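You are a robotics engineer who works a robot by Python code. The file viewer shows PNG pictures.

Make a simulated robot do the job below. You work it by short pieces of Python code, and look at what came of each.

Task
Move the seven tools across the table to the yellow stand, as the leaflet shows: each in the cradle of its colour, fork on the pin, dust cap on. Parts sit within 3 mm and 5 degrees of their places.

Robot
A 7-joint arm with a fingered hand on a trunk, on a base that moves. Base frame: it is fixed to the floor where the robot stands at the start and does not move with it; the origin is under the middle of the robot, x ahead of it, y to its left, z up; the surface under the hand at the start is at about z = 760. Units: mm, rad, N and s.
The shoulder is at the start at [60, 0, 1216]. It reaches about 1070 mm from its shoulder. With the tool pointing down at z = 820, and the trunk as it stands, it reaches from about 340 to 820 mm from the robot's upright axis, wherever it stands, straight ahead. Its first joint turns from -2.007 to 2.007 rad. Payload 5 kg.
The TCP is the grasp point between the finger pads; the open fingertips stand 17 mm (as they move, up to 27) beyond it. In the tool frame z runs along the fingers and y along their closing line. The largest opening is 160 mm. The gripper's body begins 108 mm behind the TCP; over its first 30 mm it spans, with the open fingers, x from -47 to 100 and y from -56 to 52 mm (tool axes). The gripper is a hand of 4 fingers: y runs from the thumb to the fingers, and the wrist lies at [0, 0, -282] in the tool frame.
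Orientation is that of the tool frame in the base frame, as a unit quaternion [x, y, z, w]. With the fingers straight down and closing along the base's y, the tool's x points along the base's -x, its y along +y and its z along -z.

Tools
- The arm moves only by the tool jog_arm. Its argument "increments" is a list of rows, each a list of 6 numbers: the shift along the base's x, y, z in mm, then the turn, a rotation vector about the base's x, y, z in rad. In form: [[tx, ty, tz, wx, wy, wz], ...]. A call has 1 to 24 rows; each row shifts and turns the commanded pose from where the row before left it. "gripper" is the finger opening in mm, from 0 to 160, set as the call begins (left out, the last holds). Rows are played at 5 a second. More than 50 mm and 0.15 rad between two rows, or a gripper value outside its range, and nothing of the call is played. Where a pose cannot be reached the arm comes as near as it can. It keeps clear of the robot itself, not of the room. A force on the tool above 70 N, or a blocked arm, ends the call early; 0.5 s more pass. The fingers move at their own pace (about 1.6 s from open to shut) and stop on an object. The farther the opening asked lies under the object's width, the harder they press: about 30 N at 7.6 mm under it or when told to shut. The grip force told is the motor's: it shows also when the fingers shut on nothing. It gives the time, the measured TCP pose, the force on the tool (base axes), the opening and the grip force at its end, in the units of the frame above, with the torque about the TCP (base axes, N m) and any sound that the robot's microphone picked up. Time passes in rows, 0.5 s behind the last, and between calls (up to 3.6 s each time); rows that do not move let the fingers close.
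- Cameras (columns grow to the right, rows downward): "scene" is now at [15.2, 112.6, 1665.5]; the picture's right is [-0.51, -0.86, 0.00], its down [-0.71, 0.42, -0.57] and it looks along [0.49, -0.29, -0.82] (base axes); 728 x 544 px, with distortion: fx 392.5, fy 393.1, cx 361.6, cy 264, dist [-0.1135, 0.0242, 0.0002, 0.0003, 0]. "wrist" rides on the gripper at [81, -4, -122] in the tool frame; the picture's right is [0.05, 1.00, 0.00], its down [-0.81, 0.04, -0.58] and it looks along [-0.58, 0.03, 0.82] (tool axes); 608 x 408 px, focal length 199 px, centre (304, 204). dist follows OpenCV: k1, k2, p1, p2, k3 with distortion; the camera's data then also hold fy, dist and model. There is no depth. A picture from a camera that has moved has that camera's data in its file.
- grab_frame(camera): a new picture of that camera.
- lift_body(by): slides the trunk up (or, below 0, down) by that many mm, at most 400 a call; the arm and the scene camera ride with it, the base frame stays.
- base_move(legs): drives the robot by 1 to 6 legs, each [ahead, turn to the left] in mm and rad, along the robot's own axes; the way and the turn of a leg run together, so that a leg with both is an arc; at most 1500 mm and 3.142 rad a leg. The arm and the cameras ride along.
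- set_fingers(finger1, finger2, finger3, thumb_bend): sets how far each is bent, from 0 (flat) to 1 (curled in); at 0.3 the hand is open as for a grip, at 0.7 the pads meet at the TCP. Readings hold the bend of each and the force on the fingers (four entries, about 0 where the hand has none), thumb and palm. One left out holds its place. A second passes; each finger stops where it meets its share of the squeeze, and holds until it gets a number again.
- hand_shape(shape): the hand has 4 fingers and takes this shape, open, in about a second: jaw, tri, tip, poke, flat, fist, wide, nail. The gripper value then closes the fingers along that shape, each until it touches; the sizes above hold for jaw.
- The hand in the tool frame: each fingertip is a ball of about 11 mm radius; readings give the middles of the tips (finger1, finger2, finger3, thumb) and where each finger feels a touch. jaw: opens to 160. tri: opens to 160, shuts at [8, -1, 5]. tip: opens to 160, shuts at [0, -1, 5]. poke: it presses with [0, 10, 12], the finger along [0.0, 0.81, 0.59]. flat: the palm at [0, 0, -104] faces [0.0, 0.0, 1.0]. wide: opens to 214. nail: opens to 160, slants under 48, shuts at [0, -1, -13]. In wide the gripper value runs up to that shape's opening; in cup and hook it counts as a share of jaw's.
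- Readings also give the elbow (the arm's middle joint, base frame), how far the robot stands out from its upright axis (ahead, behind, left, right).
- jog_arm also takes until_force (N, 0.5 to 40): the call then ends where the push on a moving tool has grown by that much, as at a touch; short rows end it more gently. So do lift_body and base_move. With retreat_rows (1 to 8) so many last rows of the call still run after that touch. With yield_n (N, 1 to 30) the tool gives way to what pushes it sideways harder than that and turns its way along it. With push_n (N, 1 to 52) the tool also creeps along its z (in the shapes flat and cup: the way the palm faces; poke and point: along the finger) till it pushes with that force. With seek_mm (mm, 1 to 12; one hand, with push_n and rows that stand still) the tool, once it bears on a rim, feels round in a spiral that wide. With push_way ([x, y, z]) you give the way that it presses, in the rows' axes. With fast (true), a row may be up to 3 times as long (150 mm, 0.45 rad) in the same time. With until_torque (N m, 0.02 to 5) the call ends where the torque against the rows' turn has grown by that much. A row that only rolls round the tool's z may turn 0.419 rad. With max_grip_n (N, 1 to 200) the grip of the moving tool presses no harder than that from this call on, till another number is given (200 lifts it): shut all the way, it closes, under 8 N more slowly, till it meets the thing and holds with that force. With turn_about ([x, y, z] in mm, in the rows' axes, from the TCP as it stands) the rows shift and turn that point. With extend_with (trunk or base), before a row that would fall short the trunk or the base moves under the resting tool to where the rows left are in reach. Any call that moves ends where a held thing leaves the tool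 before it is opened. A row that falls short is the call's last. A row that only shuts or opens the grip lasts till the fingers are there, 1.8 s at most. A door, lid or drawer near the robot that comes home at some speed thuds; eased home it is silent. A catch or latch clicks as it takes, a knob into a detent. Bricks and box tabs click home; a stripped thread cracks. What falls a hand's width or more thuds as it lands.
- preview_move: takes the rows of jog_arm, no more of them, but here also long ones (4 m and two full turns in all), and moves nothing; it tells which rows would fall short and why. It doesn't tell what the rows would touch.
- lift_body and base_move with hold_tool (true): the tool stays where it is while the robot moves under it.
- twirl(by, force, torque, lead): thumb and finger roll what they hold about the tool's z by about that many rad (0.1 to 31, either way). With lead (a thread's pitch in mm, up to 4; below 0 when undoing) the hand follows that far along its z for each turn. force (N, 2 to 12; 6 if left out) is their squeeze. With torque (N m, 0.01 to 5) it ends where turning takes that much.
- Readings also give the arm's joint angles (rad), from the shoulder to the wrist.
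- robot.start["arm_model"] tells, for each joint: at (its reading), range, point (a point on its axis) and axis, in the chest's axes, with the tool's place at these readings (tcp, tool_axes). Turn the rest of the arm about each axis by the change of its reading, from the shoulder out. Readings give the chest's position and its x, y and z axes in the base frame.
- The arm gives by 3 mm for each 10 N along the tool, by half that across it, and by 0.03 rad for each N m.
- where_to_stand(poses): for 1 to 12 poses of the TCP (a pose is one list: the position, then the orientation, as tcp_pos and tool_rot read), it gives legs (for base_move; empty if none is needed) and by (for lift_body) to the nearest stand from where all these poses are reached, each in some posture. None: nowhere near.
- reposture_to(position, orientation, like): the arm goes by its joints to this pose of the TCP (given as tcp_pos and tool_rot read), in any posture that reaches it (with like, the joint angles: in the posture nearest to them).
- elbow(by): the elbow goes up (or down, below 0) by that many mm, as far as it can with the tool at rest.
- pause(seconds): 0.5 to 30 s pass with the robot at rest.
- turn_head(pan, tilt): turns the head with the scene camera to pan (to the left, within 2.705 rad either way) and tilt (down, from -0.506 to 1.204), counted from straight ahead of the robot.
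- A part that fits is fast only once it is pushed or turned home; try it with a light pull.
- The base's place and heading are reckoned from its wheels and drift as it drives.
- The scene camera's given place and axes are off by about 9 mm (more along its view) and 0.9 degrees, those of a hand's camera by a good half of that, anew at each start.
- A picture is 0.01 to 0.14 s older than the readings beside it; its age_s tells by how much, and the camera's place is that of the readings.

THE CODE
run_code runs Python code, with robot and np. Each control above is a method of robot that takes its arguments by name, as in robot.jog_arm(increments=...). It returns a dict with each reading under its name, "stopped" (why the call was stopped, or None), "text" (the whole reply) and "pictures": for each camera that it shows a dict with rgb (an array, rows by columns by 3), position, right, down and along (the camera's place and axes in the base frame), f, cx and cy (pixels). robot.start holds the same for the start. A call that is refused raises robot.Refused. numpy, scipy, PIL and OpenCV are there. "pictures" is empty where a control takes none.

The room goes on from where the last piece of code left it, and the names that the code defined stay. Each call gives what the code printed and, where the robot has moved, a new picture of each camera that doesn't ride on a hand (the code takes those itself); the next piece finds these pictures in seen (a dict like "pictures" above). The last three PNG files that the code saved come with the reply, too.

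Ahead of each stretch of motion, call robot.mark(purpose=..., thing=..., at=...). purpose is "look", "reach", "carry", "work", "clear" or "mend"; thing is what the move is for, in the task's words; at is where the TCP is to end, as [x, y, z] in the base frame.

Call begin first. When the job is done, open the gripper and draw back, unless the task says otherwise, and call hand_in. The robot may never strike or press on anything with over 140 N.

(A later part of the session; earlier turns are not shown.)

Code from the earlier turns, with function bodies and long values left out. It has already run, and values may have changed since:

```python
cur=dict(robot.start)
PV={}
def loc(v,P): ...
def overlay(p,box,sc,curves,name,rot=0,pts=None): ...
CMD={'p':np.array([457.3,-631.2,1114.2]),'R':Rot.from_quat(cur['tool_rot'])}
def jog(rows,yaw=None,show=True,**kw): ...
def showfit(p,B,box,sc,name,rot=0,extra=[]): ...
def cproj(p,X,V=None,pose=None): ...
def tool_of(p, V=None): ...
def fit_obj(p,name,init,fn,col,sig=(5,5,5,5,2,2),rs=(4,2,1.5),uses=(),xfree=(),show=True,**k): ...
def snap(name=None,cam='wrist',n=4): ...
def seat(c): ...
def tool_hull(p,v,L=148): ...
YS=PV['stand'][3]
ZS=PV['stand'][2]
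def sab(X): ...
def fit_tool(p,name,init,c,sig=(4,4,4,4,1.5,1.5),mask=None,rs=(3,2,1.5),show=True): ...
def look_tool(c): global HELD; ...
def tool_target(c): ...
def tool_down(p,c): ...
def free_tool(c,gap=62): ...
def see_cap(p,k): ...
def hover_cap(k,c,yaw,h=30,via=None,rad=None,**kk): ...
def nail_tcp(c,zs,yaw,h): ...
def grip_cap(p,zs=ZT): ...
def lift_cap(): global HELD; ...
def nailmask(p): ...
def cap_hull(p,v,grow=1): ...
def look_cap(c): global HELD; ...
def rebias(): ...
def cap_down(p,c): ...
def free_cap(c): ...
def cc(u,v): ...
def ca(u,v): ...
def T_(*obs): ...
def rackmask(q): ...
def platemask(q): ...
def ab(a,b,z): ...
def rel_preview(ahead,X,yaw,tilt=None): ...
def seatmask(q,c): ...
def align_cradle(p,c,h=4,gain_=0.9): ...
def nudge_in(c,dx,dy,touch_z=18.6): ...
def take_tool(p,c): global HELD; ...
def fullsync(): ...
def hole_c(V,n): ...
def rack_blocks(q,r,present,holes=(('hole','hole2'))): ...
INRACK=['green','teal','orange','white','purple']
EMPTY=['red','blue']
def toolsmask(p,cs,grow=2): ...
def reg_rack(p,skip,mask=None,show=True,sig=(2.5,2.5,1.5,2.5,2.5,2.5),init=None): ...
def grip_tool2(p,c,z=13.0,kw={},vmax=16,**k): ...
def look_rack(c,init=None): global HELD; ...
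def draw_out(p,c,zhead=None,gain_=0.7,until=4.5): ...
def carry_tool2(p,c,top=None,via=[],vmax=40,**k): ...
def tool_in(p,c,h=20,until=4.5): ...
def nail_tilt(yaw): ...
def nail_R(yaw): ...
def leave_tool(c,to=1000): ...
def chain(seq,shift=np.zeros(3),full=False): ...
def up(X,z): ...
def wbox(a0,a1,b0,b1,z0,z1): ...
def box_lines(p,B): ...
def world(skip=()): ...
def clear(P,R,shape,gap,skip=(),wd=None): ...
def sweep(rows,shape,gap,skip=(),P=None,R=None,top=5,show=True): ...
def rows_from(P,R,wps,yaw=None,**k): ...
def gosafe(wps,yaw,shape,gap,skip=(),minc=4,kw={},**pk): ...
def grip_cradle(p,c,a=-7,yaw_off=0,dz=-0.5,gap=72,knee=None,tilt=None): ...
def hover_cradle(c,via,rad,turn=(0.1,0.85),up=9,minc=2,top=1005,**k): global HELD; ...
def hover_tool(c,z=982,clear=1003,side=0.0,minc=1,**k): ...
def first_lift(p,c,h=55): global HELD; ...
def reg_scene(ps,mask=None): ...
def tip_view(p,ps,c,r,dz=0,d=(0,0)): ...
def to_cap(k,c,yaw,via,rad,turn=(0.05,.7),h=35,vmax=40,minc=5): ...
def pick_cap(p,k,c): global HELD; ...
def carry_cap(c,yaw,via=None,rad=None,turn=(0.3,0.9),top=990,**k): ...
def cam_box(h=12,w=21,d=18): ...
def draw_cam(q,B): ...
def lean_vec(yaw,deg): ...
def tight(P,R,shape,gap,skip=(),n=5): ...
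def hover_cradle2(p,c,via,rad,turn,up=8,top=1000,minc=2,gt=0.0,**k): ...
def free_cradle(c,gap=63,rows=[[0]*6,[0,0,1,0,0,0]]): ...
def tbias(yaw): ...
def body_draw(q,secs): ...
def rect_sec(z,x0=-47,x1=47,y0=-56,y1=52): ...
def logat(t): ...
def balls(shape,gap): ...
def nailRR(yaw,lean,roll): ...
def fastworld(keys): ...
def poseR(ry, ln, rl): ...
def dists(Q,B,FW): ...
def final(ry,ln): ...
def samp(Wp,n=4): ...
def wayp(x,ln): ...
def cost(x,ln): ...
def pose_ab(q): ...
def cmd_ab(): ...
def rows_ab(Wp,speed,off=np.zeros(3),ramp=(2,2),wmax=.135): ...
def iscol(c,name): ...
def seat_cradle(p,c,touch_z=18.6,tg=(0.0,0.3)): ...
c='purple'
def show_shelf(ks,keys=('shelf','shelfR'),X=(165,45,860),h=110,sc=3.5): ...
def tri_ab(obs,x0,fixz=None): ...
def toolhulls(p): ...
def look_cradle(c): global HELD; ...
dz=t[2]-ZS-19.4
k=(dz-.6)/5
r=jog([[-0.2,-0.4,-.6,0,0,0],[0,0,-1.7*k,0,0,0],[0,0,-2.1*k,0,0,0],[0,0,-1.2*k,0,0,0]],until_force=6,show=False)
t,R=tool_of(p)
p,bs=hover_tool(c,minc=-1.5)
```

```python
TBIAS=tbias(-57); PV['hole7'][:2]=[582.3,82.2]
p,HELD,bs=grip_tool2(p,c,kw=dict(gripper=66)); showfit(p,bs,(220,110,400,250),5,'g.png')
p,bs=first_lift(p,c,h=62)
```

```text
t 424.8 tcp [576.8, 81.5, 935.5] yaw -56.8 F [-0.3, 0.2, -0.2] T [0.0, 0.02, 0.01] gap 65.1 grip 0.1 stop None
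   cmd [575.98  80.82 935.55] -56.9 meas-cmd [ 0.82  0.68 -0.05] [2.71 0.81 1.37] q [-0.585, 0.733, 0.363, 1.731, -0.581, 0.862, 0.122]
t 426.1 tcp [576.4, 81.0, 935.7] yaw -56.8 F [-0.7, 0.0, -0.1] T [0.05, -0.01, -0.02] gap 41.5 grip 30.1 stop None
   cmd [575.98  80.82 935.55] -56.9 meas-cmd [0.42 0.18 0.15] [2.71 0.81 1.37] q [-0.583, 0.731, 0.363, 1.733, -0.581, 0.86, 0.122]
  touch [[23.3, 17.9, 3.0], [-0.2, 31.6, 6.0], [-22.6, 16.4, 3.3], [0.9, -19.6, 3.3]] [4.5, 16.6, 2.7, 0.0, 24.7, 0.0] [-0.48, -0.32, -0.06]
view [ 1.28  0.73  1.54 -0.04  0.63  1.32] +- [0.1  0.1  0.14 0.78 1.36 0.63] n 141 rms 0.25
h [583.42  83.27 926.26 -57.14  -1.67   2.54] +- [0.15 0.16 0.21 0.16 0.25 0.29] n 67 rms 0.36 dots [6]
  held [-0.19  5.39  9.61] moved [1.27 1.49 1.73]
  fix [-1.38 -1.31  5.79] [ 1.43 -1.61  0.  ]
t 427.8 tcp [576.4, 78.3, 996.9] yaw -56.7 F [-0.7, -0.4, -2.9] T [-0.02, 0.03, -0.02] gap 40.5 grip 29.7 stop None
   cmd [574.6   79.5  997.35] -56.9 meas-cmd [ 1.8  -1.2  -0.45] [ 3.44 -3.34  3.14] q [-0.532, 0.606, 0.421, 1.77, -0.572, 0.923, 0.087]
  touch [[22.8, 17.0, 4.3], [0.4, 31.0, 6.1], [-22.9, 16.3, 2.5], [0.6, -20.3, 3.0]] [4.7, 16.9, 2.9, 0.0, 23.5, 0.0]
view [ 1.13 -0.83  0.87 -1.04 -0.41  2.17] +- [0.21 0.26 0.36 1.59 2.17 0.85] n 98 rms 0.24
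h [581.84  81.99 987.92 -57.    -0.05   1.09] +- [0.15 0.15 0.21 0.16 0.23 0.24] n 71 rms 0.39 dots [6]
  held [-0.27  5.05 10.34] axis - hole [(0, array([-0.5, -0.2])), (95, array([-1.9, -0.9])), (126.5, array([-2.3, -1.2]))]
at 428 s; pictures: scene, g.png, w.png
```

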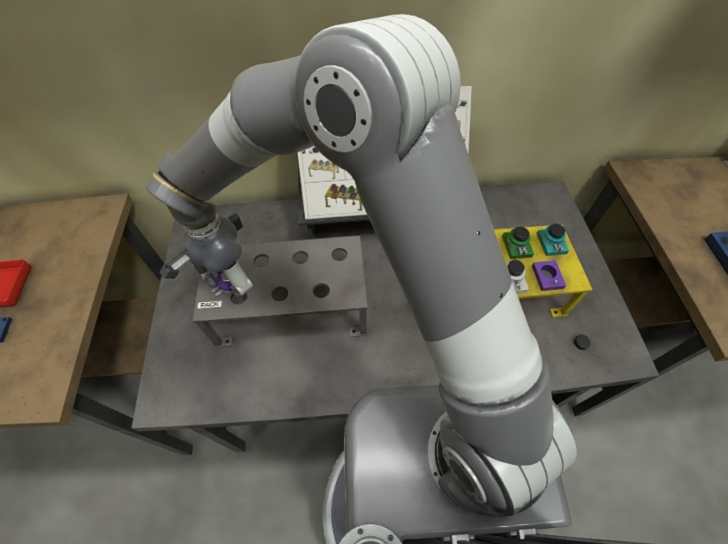

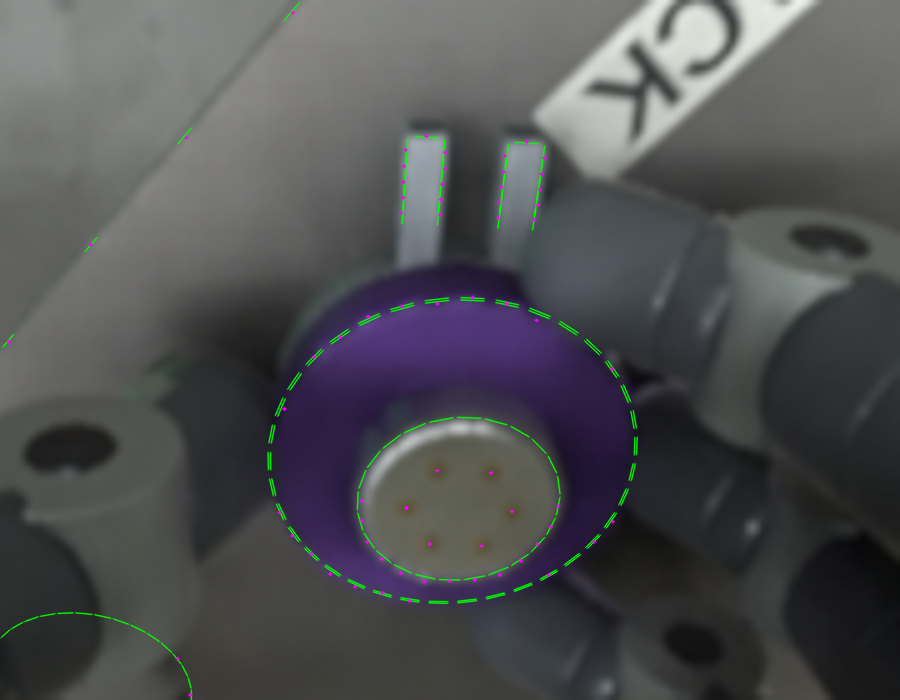

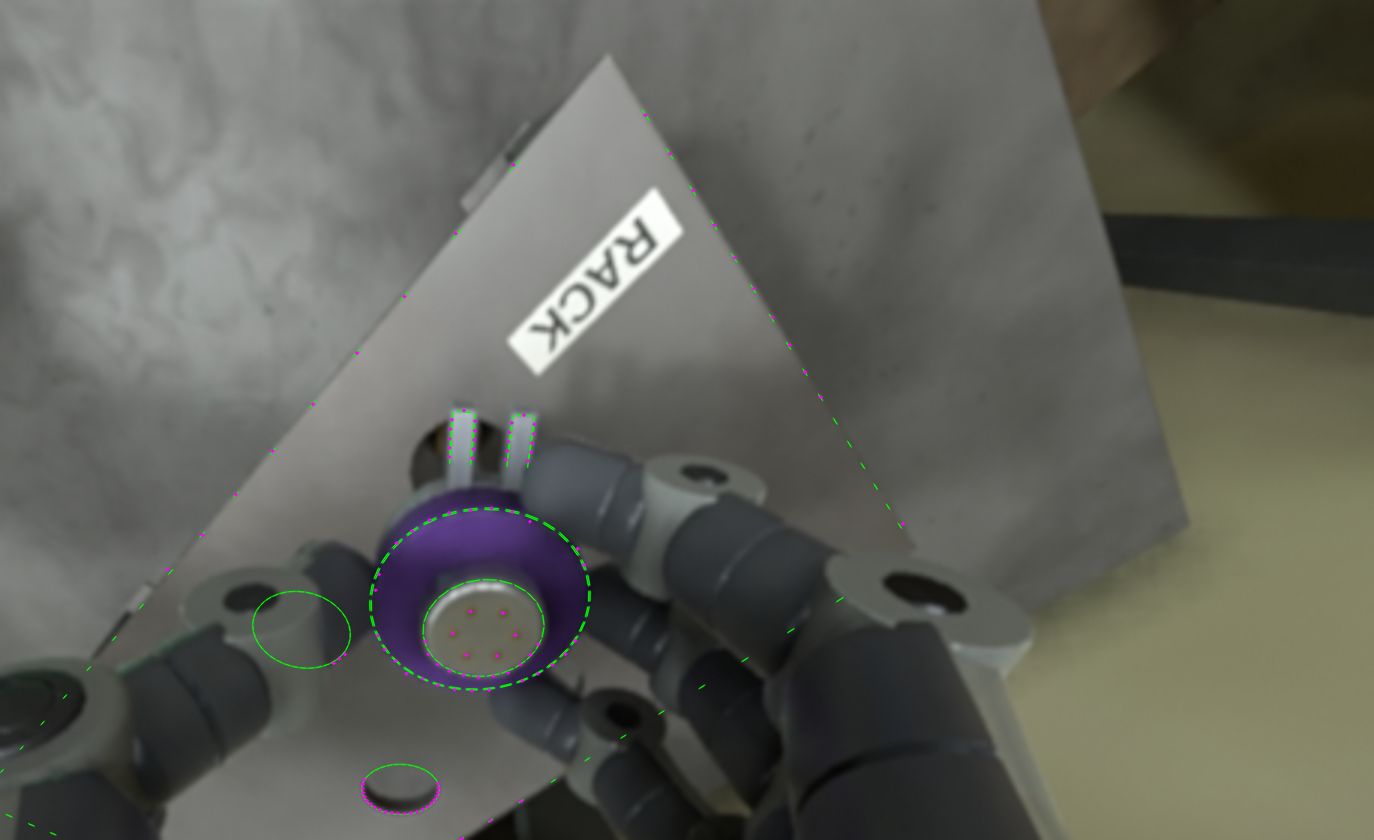

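```python
r=draw_out(p,c,zhead=122,gain_=0.7); assert not r['stopped']
p,bs=look_rack(c,init=PV['n_'+p['name']]*[1,1,1,0,0,0])
assert cur['touch'][1] and cur['touch'][3] and cur['finger forces'][4]>11 and HELD[0][2]<13 and PV['h'][2]-126.5>920
INRACK.remove('purple'); EMPTY.append('purple')
p,bs=carry_tool2(p,c,vmax=43); TBIAS=tbias(YS)
```

```text
fix [ 0.9   0.43 -0.05] [ 0.3  -0.59 -0.  ]
t 431.0 tcp [575.0, 80.2, 1062.5] yaw -56.7 F [-0.1, 0.0, -2.6] T [0.02, 0.01, -0.03] gap 38.8 grip 23.0 stop None
   cmd [ 575.49   79.94 1062.32] -56.9 meas-cmd [-0.49  0.26  0.18] [ 3.33 -0.34  3.13] q [-0.511, 0.508, 0.45, 1.738, -0.555, 1.058, 0.007]
  touch [[23.0, 16.6, 4.0], [0.2, 30.8, 7.1], [-23.9, 15.8, 3.3], [0.4, -20.8, 4.7]] [2.9, 14.3, 1.6, 0.1, 16.7, 0.0]
view [ 1.19 -1.38  0.31 -0.12  1.16  3.  ] +- [0.35 0.29 0.32 1.49 2.16 0.93] n 115 rms 0.17
h [ 581.61   83.26 1052.36  -57.11    1.3    -0.03] +- [0.14 0.14 0.21 0.14 0.22 0.22] n 71 rms 0.36 dots [6]
  held [ 0.02  4.67 11.03] axis - hole [(0, array([-0.7,  1.1])), (95, array([-0.2,  2.6])), (126.5, array([-0.1,  3.1]))]
t 436.0 tcp [477.1, -646.5, 1075.2] yaw -7.5 F [0.1, 0.2, -2.0] T [0.02, -0.02, -0.01] gap 36.5 grip 13.3 stop None
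   cmd [ 476.62 -643.7  1073.98] -7.9 meas-cmd [ 0.48 -2.8   1.22] [ 1.31 -0.55  6.83] q [0.628, 0.38, -0.026, 1.843, -0.241, 1.098, -2.62]
  touch [[22.7, 16.1, 3.9], [0.0, 30.3, 6.7], [-22.3, 17.8, 4.0], [0.3, -22.2, 5.4]] [1.3, 11.3, 0.9, 0.0, 12.2, 0.1]
view [-0.22  0.21 -0.47  0.07  0.17 -1.44] +- [0.37 0.58 0.48 2.16 2.14 0.73] n 46 rms 0.09
h [ 478.97 -640.74 1062.28  -11.43    1.17    0.32] +- [0.19 0.1  0.22 0.18 0.29 0.27] n 64 rms 0.38 dots [6]
  tip [-0.29 -0.72 18.32] top [ -0.13  -2.47 144.81] yaw -3.3520997106956987
at 436 s; pictures: scene, w.png, t.png
```

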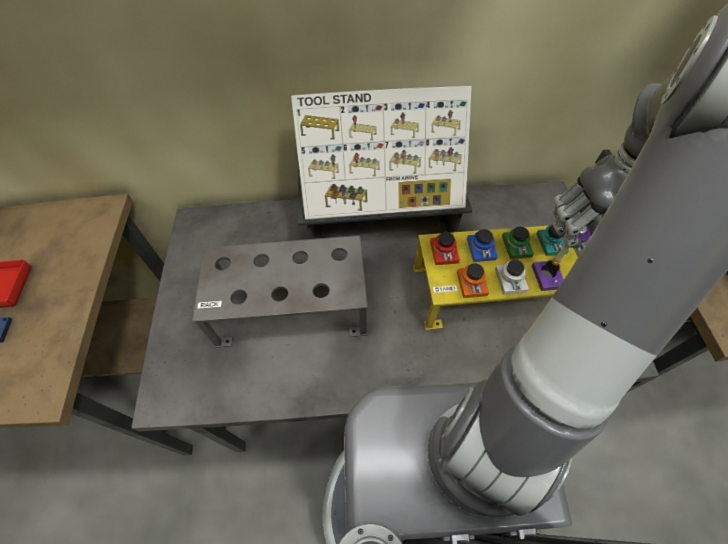

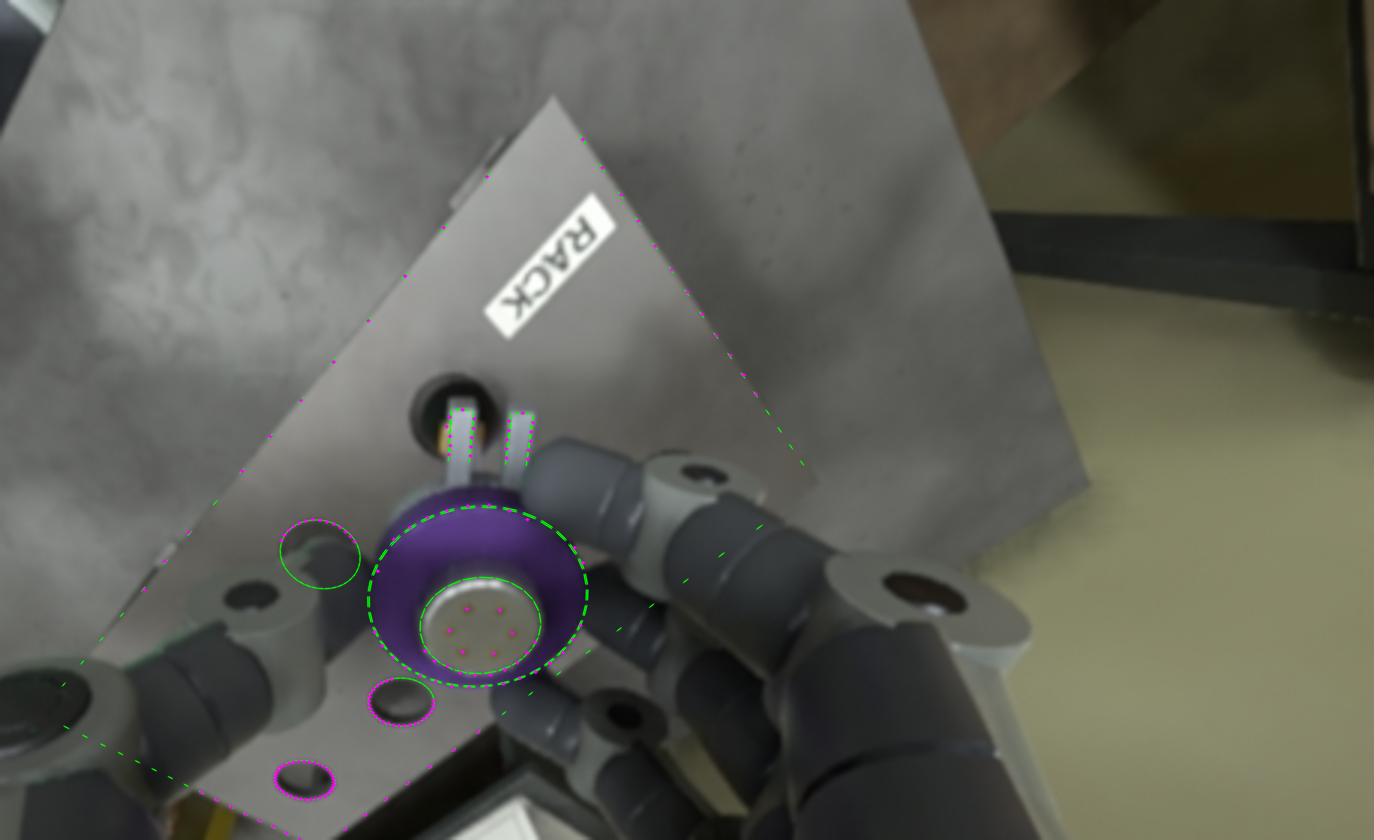

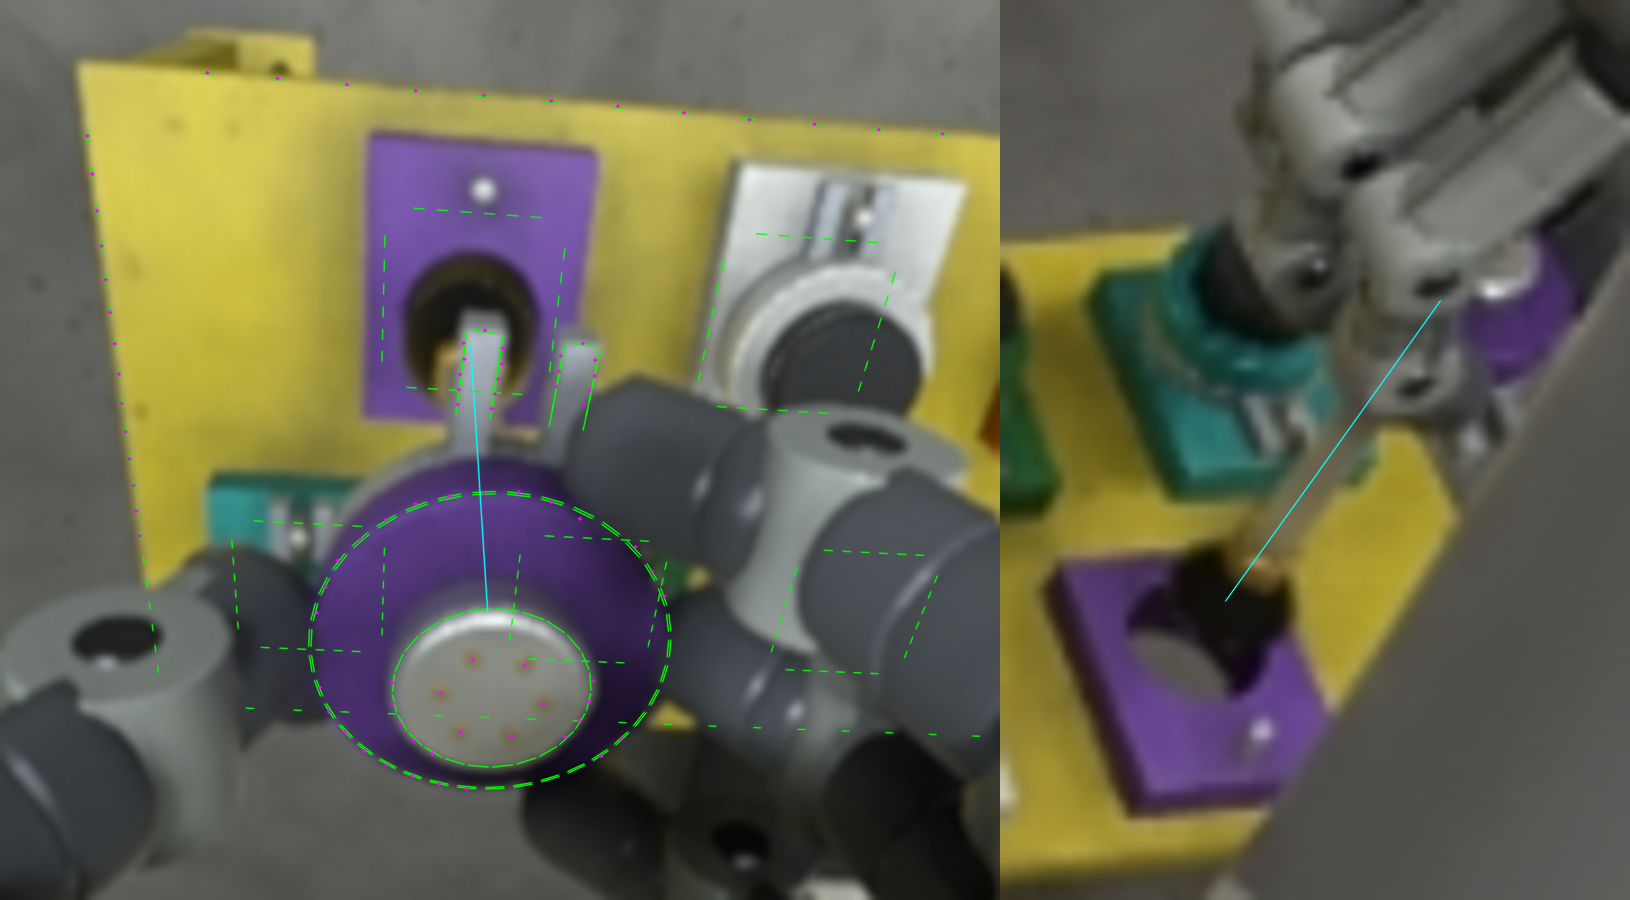

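```python
import inspect
ps=snap(cam='scene',n=10)
print(reg_scene(ps,tool_hull(ps,PV['h'],140)))
print(tip_view(p,ps,c,16))
```

```text
scene view [ 2.72  0.11  0.35  0.31  0.68 -1.85] n [45, 33]
[(<function eblock.<locals>.f at 0x7f14d57272e0>, {'n_S183_', 'f_scene', 'cal_scene', 'b_scene'}), (<function eblock.<locals>.f at 0x7f14d56accc0>, {'n_S183_', 'f_scene', 'cal_scene', 'b_scene'})]
tip [ 0.15 -0.03 18.33]
None
at 436 s; pictures: t.png
```

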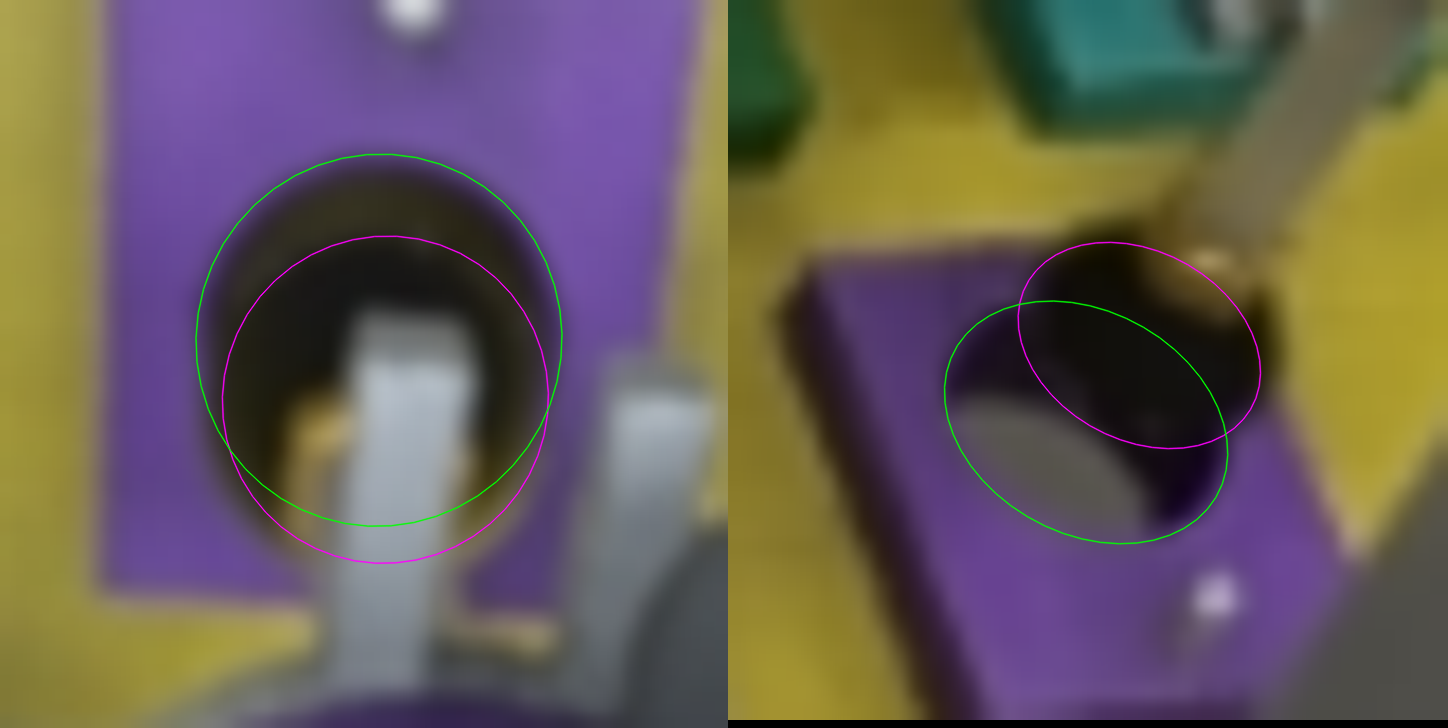

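```python
print(cur['finger forces'], cur['finger_gap'])
p,bs=tool_in(p,c,h=19)
```

```text
[1.3, 11.3, 0.9, 0.0, 12.2, 0.1] 36.5
t 441.5 tcp [479.2, -643.1, 957.2] yaw -4.5 F [-0.2, -0.4, -2.4] T [-0.03, 0.0, 0.0] gap 36.6 grip 14.9 stop None
   cmd [ 476.97 -641.36  955.74] -4.5 meas-cmd [ 2.23 -1.74  1.46] [0.78 2.49 0.34] q [0.635, 0.564, 0.0, 1.913, -0.171, 0.787, -2.557]
  touch [[23.1, 16.4, 4.6], [-1.0, 28.5, 7.0], [-22.7, 17.7, 4.0], [1.0, -21.7, 4.2]] [0.5, 12.3, 0.6, 0.0, 13.0, 0.1]
view [ 0.19  0.17  1.24  0.45 -0.26 -0.18] +- [0.12 0.37 0.37 1.67 2.03 0.57] n 36 rms 0.13
h [ 480.52 -637.99  944.59   -8.83    0.3     0.85] +- [0.19 0.09 0.21 0.16 0.25 0.25] n 68 rms 0.41 dots [6]
  tip [  0.54   0.81 -99.37] top [ 1.43  0.28 27.12] yaw -0.7613957630106292
at 441 s; pictures: scene, t.png
```

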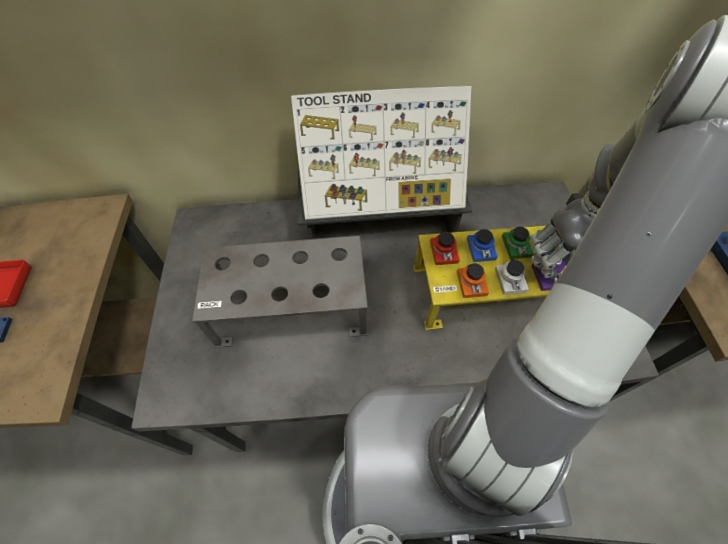

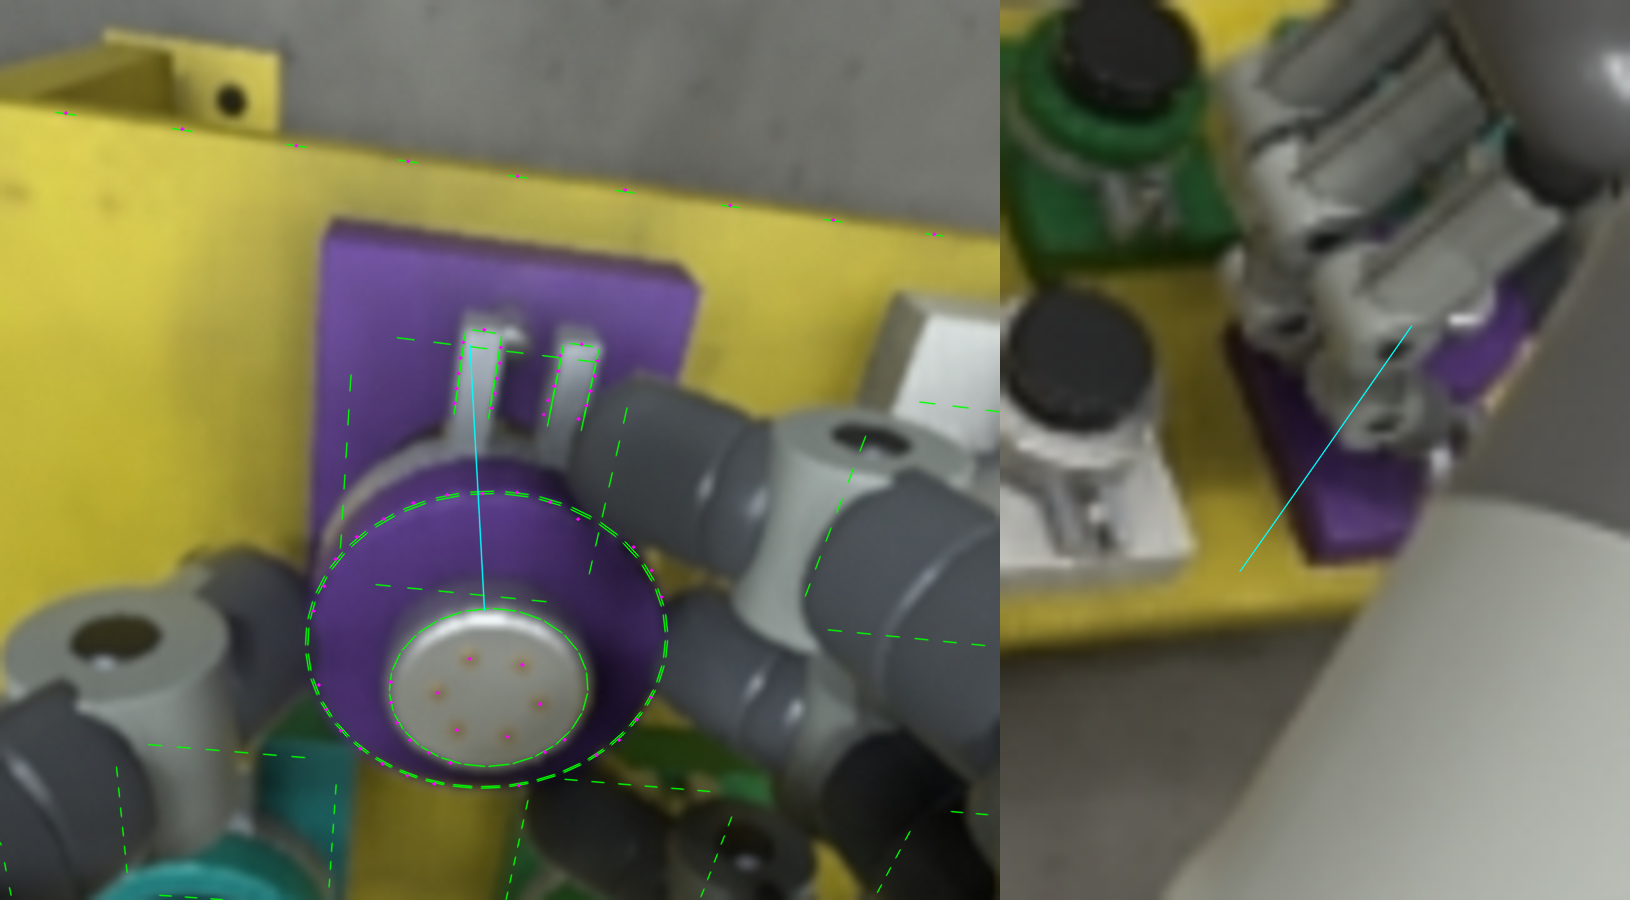

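```python
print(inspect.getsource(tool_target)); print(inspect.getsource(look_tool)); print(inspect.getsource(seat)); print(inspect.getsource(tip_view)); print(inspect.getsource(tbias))
print(TBIAS, tool_target(c), PV['h'])
print([k for k in PV if not k.startswith('n_')])
```

```text
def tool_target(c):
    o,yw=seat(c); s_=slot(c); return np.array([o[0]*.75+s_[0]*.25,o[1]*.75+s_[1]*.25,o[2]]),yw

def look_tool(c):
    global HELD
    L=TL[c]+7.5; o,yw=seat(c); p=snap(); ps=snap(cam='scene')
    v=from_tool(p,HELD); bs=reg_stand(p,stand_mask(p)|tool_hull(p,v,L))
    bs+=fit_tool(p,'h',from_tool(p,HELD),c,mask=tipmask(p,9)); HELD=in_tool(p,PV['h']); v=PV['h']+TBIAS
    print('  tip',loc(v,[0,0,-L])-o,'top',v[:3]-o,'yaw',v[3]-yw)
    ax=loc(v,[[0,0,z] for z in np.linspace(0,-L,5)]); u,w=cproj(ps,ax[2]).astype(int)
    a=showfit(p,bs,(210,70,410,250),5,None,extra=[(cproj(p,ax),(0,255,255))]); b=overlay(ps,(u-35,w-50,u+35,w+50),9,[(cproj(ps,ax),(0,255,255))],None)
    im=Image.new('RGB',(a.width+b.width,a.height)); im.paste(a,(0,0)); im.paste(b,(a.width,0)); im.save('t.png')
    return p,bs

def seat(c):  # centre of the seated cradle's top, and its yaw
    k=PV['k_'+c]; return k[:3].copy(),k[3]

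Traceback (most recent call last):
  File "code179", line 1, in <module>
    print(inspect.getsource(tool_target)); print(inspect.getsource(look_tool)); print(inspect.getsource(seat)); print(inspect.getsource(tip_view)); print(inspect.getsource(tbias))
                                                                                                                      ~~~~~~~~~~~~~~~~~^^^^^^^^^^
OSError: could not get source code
at 441 s; pictures: none, as the robot has not moved
```

```python
print(TBIAS, tool_target(c), PV['h'])
print({k:np.round(PV[k],2) for k in PV if not k.startswith('n_') and len(k)<12 and not k.startswith(('k_','u_','q_'))})
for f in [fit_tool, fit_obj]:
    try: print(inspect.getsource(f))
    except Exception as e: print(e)
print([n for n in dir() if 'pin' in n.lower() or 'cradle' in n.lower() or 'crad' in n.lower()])
```

```text
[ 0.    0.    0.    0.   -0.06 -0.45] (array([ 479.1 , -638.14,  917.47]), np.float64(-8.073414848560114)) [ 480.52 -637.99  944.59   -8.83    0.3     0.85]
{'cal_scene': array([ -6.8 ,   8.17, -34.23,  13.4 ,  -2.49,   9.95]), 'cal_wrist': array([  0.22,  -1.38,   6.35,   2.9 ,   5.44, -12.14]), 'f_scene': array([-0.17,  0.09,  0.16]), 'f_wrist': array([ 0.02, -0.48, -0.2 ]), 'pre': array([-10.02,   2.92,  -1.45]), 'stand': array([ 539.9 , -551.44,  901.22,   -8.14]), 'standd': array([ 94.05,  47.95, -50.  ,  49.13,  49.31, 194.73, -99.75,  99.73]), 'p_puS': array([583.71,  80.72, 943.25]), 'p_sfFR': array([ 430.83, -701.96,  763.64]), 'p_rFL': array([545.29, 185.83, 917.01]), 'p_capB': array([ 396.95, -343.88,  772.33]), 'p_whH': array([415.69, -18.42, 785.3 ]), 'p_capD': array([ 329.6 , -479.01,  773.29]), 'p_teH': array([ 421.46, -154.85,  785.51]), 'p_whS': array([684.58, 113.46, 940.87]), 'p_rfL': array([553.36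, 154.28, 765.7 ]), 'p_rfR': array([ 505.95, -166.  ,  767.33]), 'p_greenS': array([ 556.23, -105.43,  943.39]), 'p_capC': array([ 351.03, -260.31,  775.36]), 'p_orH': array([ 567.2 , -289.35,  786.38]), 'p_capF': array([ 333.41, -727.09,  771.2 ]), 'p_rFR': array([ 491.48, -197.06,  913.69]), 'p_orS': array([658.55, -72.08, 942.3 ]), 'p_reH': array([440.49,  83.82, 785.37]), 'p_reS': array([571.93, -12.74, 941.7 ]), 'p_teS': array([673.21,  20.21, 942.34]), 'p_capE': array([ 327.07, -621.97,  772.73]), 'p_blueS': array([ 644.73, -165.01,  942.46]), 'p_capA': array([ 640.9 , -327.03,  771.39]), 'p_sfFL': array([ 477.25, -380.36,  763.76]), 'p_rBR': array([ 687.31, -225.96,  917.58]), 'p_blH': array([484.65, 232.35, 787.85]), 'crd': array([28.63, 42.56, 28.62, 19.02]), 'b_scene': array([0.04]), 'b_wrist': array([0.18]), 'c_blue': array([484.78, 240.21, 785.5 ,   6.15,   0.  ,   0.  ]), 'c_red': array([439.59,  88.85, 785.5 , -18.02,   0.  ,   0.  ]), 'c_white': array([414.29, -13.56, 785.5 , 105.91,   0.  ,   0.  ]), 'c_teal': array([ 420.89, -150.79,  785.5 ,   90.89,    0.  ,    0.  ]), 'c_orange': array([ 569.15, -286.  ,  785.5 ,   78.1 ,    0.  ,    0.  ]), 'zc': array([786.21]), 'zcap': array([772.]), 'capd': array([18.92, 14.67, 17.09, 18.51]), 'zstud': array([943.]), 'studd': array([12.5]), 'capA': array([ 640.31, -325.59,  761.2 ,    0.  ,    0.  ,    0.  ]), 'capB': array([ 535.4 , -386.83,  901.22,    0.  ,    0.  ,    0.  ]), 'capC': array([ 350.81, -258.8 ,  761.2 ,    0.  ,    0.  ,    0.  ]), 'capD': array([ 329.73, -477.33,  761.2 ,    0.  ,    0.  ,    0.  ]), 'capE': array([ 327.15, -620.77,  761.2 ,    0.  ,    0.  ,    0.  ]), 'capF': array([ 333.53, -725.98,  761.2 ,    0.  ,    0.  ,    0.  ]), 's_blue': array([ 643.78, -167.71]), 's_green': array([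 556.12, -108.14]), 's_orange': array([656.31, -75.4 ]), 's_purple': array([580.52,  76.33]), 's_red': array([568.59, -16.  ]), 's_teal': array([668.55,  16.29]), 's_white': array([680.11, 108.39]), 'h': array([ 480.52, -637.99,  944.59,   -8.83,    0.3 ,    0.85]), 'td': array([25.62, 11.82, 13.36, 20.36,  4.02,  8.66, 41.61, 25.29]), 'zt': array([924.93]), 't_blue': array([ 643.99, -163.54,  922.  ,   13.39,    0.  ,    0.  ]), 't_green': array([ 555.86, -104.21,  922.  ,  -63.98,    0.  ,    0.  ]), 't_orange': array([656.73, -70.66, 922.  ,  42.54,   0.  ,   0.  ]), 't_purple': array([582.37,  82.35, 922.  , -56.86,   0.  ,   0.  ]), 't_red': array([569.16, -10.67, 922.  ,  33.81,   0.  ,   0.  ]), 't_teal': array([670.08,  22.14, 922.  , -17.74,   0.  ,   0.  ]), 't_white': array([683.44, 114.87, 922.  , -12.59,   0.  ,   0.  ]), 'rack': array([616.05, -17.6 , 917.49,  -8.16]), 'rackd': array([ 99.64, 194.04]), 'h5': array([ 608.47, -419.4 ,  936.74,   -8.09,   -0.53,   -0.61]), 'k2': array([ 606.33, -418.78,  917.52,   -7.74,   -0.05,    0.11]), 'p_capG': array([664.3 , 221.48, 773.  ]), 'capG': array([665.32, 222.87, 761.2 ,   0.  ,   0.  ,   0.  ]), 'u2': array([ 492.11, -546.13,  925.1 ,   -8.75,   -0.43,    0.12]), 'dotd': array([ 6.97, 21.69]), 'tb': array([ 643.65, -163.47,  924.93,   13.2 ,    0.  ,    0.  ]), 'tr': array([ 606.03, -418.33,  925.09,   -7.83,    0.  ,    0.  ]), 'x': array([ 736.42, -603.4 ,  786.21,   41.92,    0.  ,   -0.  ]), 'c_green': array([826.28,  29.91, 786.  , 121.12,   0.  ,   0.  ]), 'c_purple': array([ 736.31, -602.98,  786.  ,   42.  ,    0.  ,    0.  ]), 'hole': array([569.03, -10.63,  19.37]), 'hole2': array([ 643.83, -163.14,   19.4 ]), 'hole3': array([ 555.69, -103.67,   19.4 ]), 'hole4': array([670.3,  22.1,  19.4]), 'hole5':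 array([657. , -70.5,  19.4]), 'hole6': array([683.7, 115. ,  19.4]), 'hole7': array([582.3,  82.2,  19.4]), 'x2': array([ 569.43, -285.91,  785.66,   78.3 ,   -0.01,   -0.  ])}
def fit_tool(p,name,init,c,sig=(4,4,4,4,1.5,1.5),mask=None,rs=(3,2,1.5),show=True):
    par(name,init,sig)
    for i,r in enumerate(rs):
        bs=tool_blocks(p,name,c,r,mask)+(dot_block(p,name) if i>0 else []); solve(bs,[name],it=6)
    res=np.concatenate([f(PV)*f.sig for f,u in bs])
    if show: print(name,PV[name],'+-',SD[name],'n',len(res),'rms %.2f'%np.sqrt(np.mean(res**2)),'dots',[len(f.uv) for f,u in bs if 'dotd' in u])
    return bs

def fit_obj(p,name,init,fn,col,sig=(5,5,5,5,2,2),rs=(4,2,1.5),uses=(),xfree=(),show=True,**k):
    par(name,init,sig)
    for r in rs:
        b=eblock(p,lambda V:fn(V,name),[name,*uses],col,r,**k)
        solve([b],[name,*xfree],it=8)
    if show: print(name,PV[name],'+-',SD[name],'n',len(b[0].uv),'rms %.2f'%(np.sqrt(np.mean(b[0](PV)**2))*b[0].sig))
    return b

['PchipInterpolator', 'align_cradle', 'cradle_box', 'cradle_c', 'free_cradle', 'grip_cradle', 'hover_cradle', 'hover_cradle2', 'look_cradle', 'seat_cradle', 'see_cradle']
at 441 s; pictures: none, as the robot has not moved
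```

```python
k=PV['k_purple']; print(k)
ex=[]
for xx in (-32,-33,-34,-35):
    ex.append((cproj(p,loc(k,[[xx,0,z] for z in np.linspace(0,14,8)])),(0,255,255)))
ex.append((cproj(p,loc(PV['h'],[[x,0,0] for x in np.linspace(-45,-25,8)])),(255,0,0)))
overlay(p,(270,100,350,175),12,ex,'t.png')
```

```text
[ 479.1  -638.27  917.47   -8.07   -0.11   -0.3 ]
at 441 s; pictures: t.png
```

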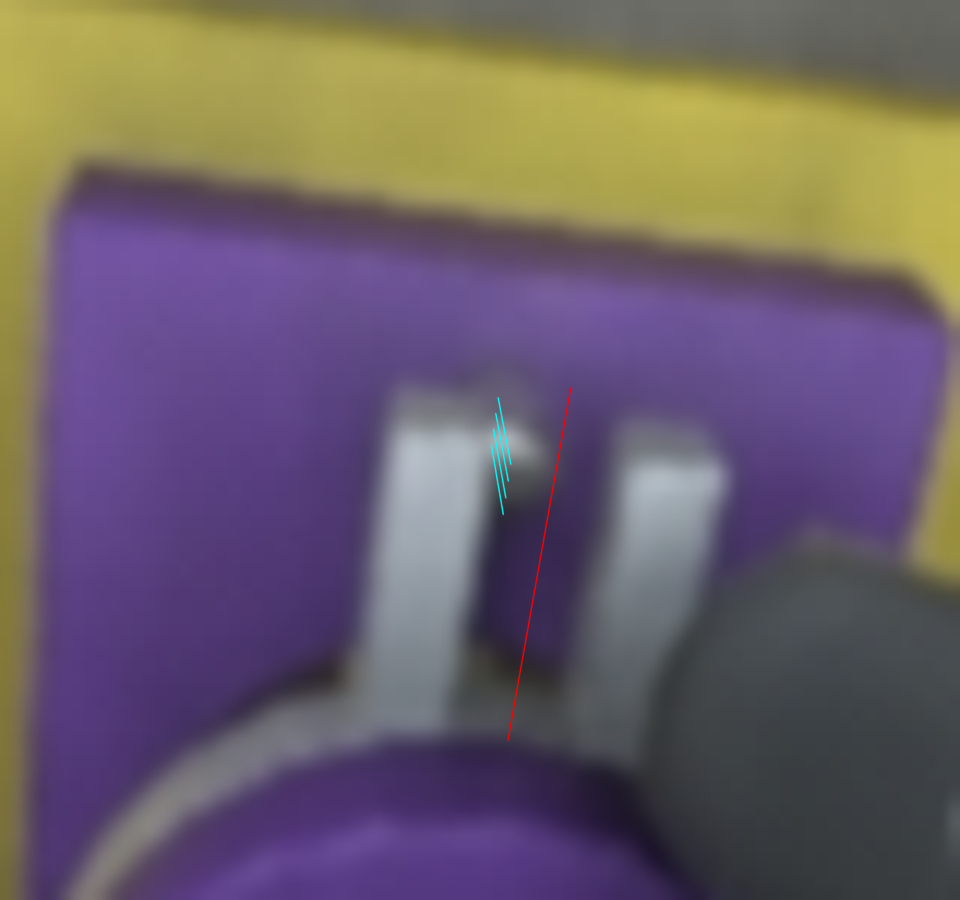

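```python
p,bs=tool_down(p,c)
```

```text
t 443.4 tcp [476.8, -642.0, 937.1] yaw -3.7 F [0.2, 0.1, 2.8] T [-0.01, 0.01, -0.04] gap 37.2 grip 16.8 stop None
   cmd [ 475.53 -641.49  934.92] -3.7 meas-cmd [ 1.27 -0.51  2.18] [-0.75 -0.56  0.93] q [0.649, 0.597, 0.01, 1.927, -0.154, 0.723, -2.56]
view [ 1.33  0.36 -0.15 -0.06 -0.02  0.01] +- [0.08 0.37 0.37 1.63 2.03 0.6 ] n 32 rms 0.08
h [ 478.33 -637.28  925.01   -8.22   -0.06    0.58] +- [0.2  0.09 0.22 0.16 0.25 0.24] n 68 rms 0.39 dots [6]
  tip [  -1.07    0.71 -118.96] top [-0.76  0.99  7.54] yaw -0.14930062918878484
  above seat 0.0
at 443 s; pictures: scene, t.png
```

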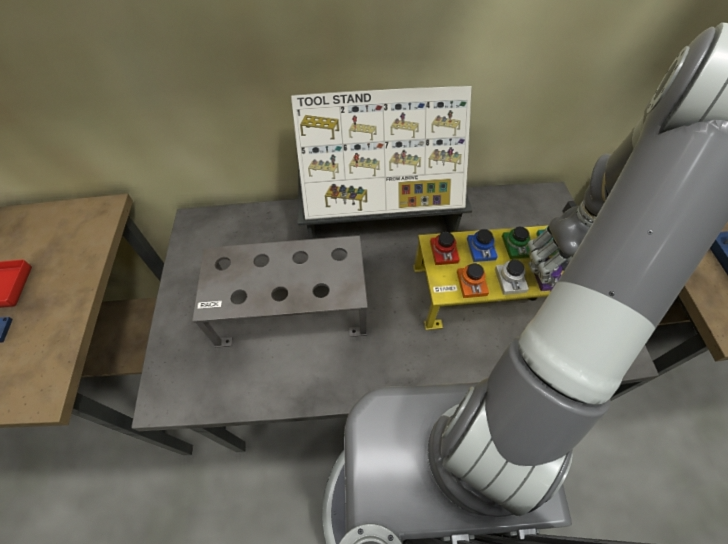

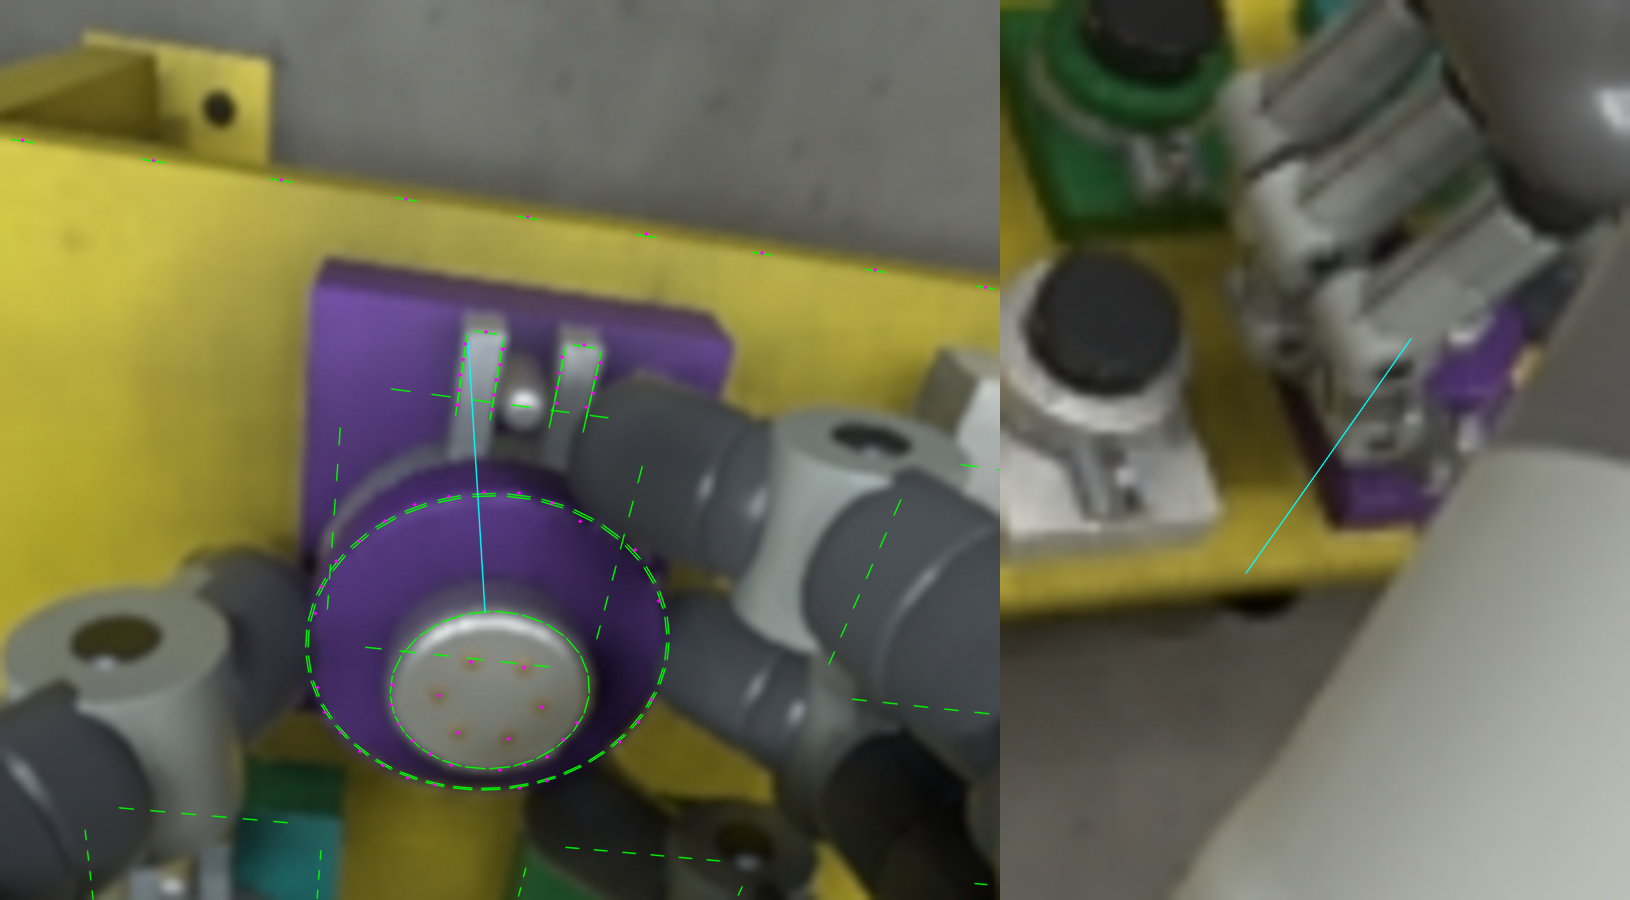

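```python
print(tight(CMD['p']+[0,0,2],CMD['R'],'jaw',62,('u_purple','k_purple')))
p,bs=free_tool(c)
print(cur['finger forces'],cur.get('touch'))
```

```text
['q_white/f2 10.6', 'u_white/f2 10.7', 'stand/th 18.5', 'k_white/f3 18.9', 'pin_purple/f1 21.0']
t 445.2 tcp [476.8, -642.1, 937.3] yaw -3.7 F [0.0, 0.2, -0.5] T [-0.01, -0.02, 0.0] gap 62.1 grip 0.0 stop None
   cmd [ 475.53 -641.49  934.92] -3.7 meas-cmd [ 1.27 -0.61  2.38] [-0.75 -0.56  0.93] q [0.649, 0.597, 0.012, 1.927, -0.154, 0.724, -2.56]
view [ 1.36  0.32 -0.2   0.05  0.14  0.04] +- [0.07 0.37 0.37 1.63 1.96 0.6 ] n 32 rms 0.07
u_purple [ 478.38 -637.25  925.03   -8.23    0.      0.42] +- [0.17 0.07 0.19 0.13 0.18 0.17] n 79 rms 0.37 dots [6]
  rests: vs cradle [-0.71  1.02  7.56] vs slot [-0.72  0.51 23.81] yaw -0.08983599943465315
[0.0, 0.0, 0.1, 0.1, 0.1, 0.0] None
at 445 s; pictures: scene, u.png
```

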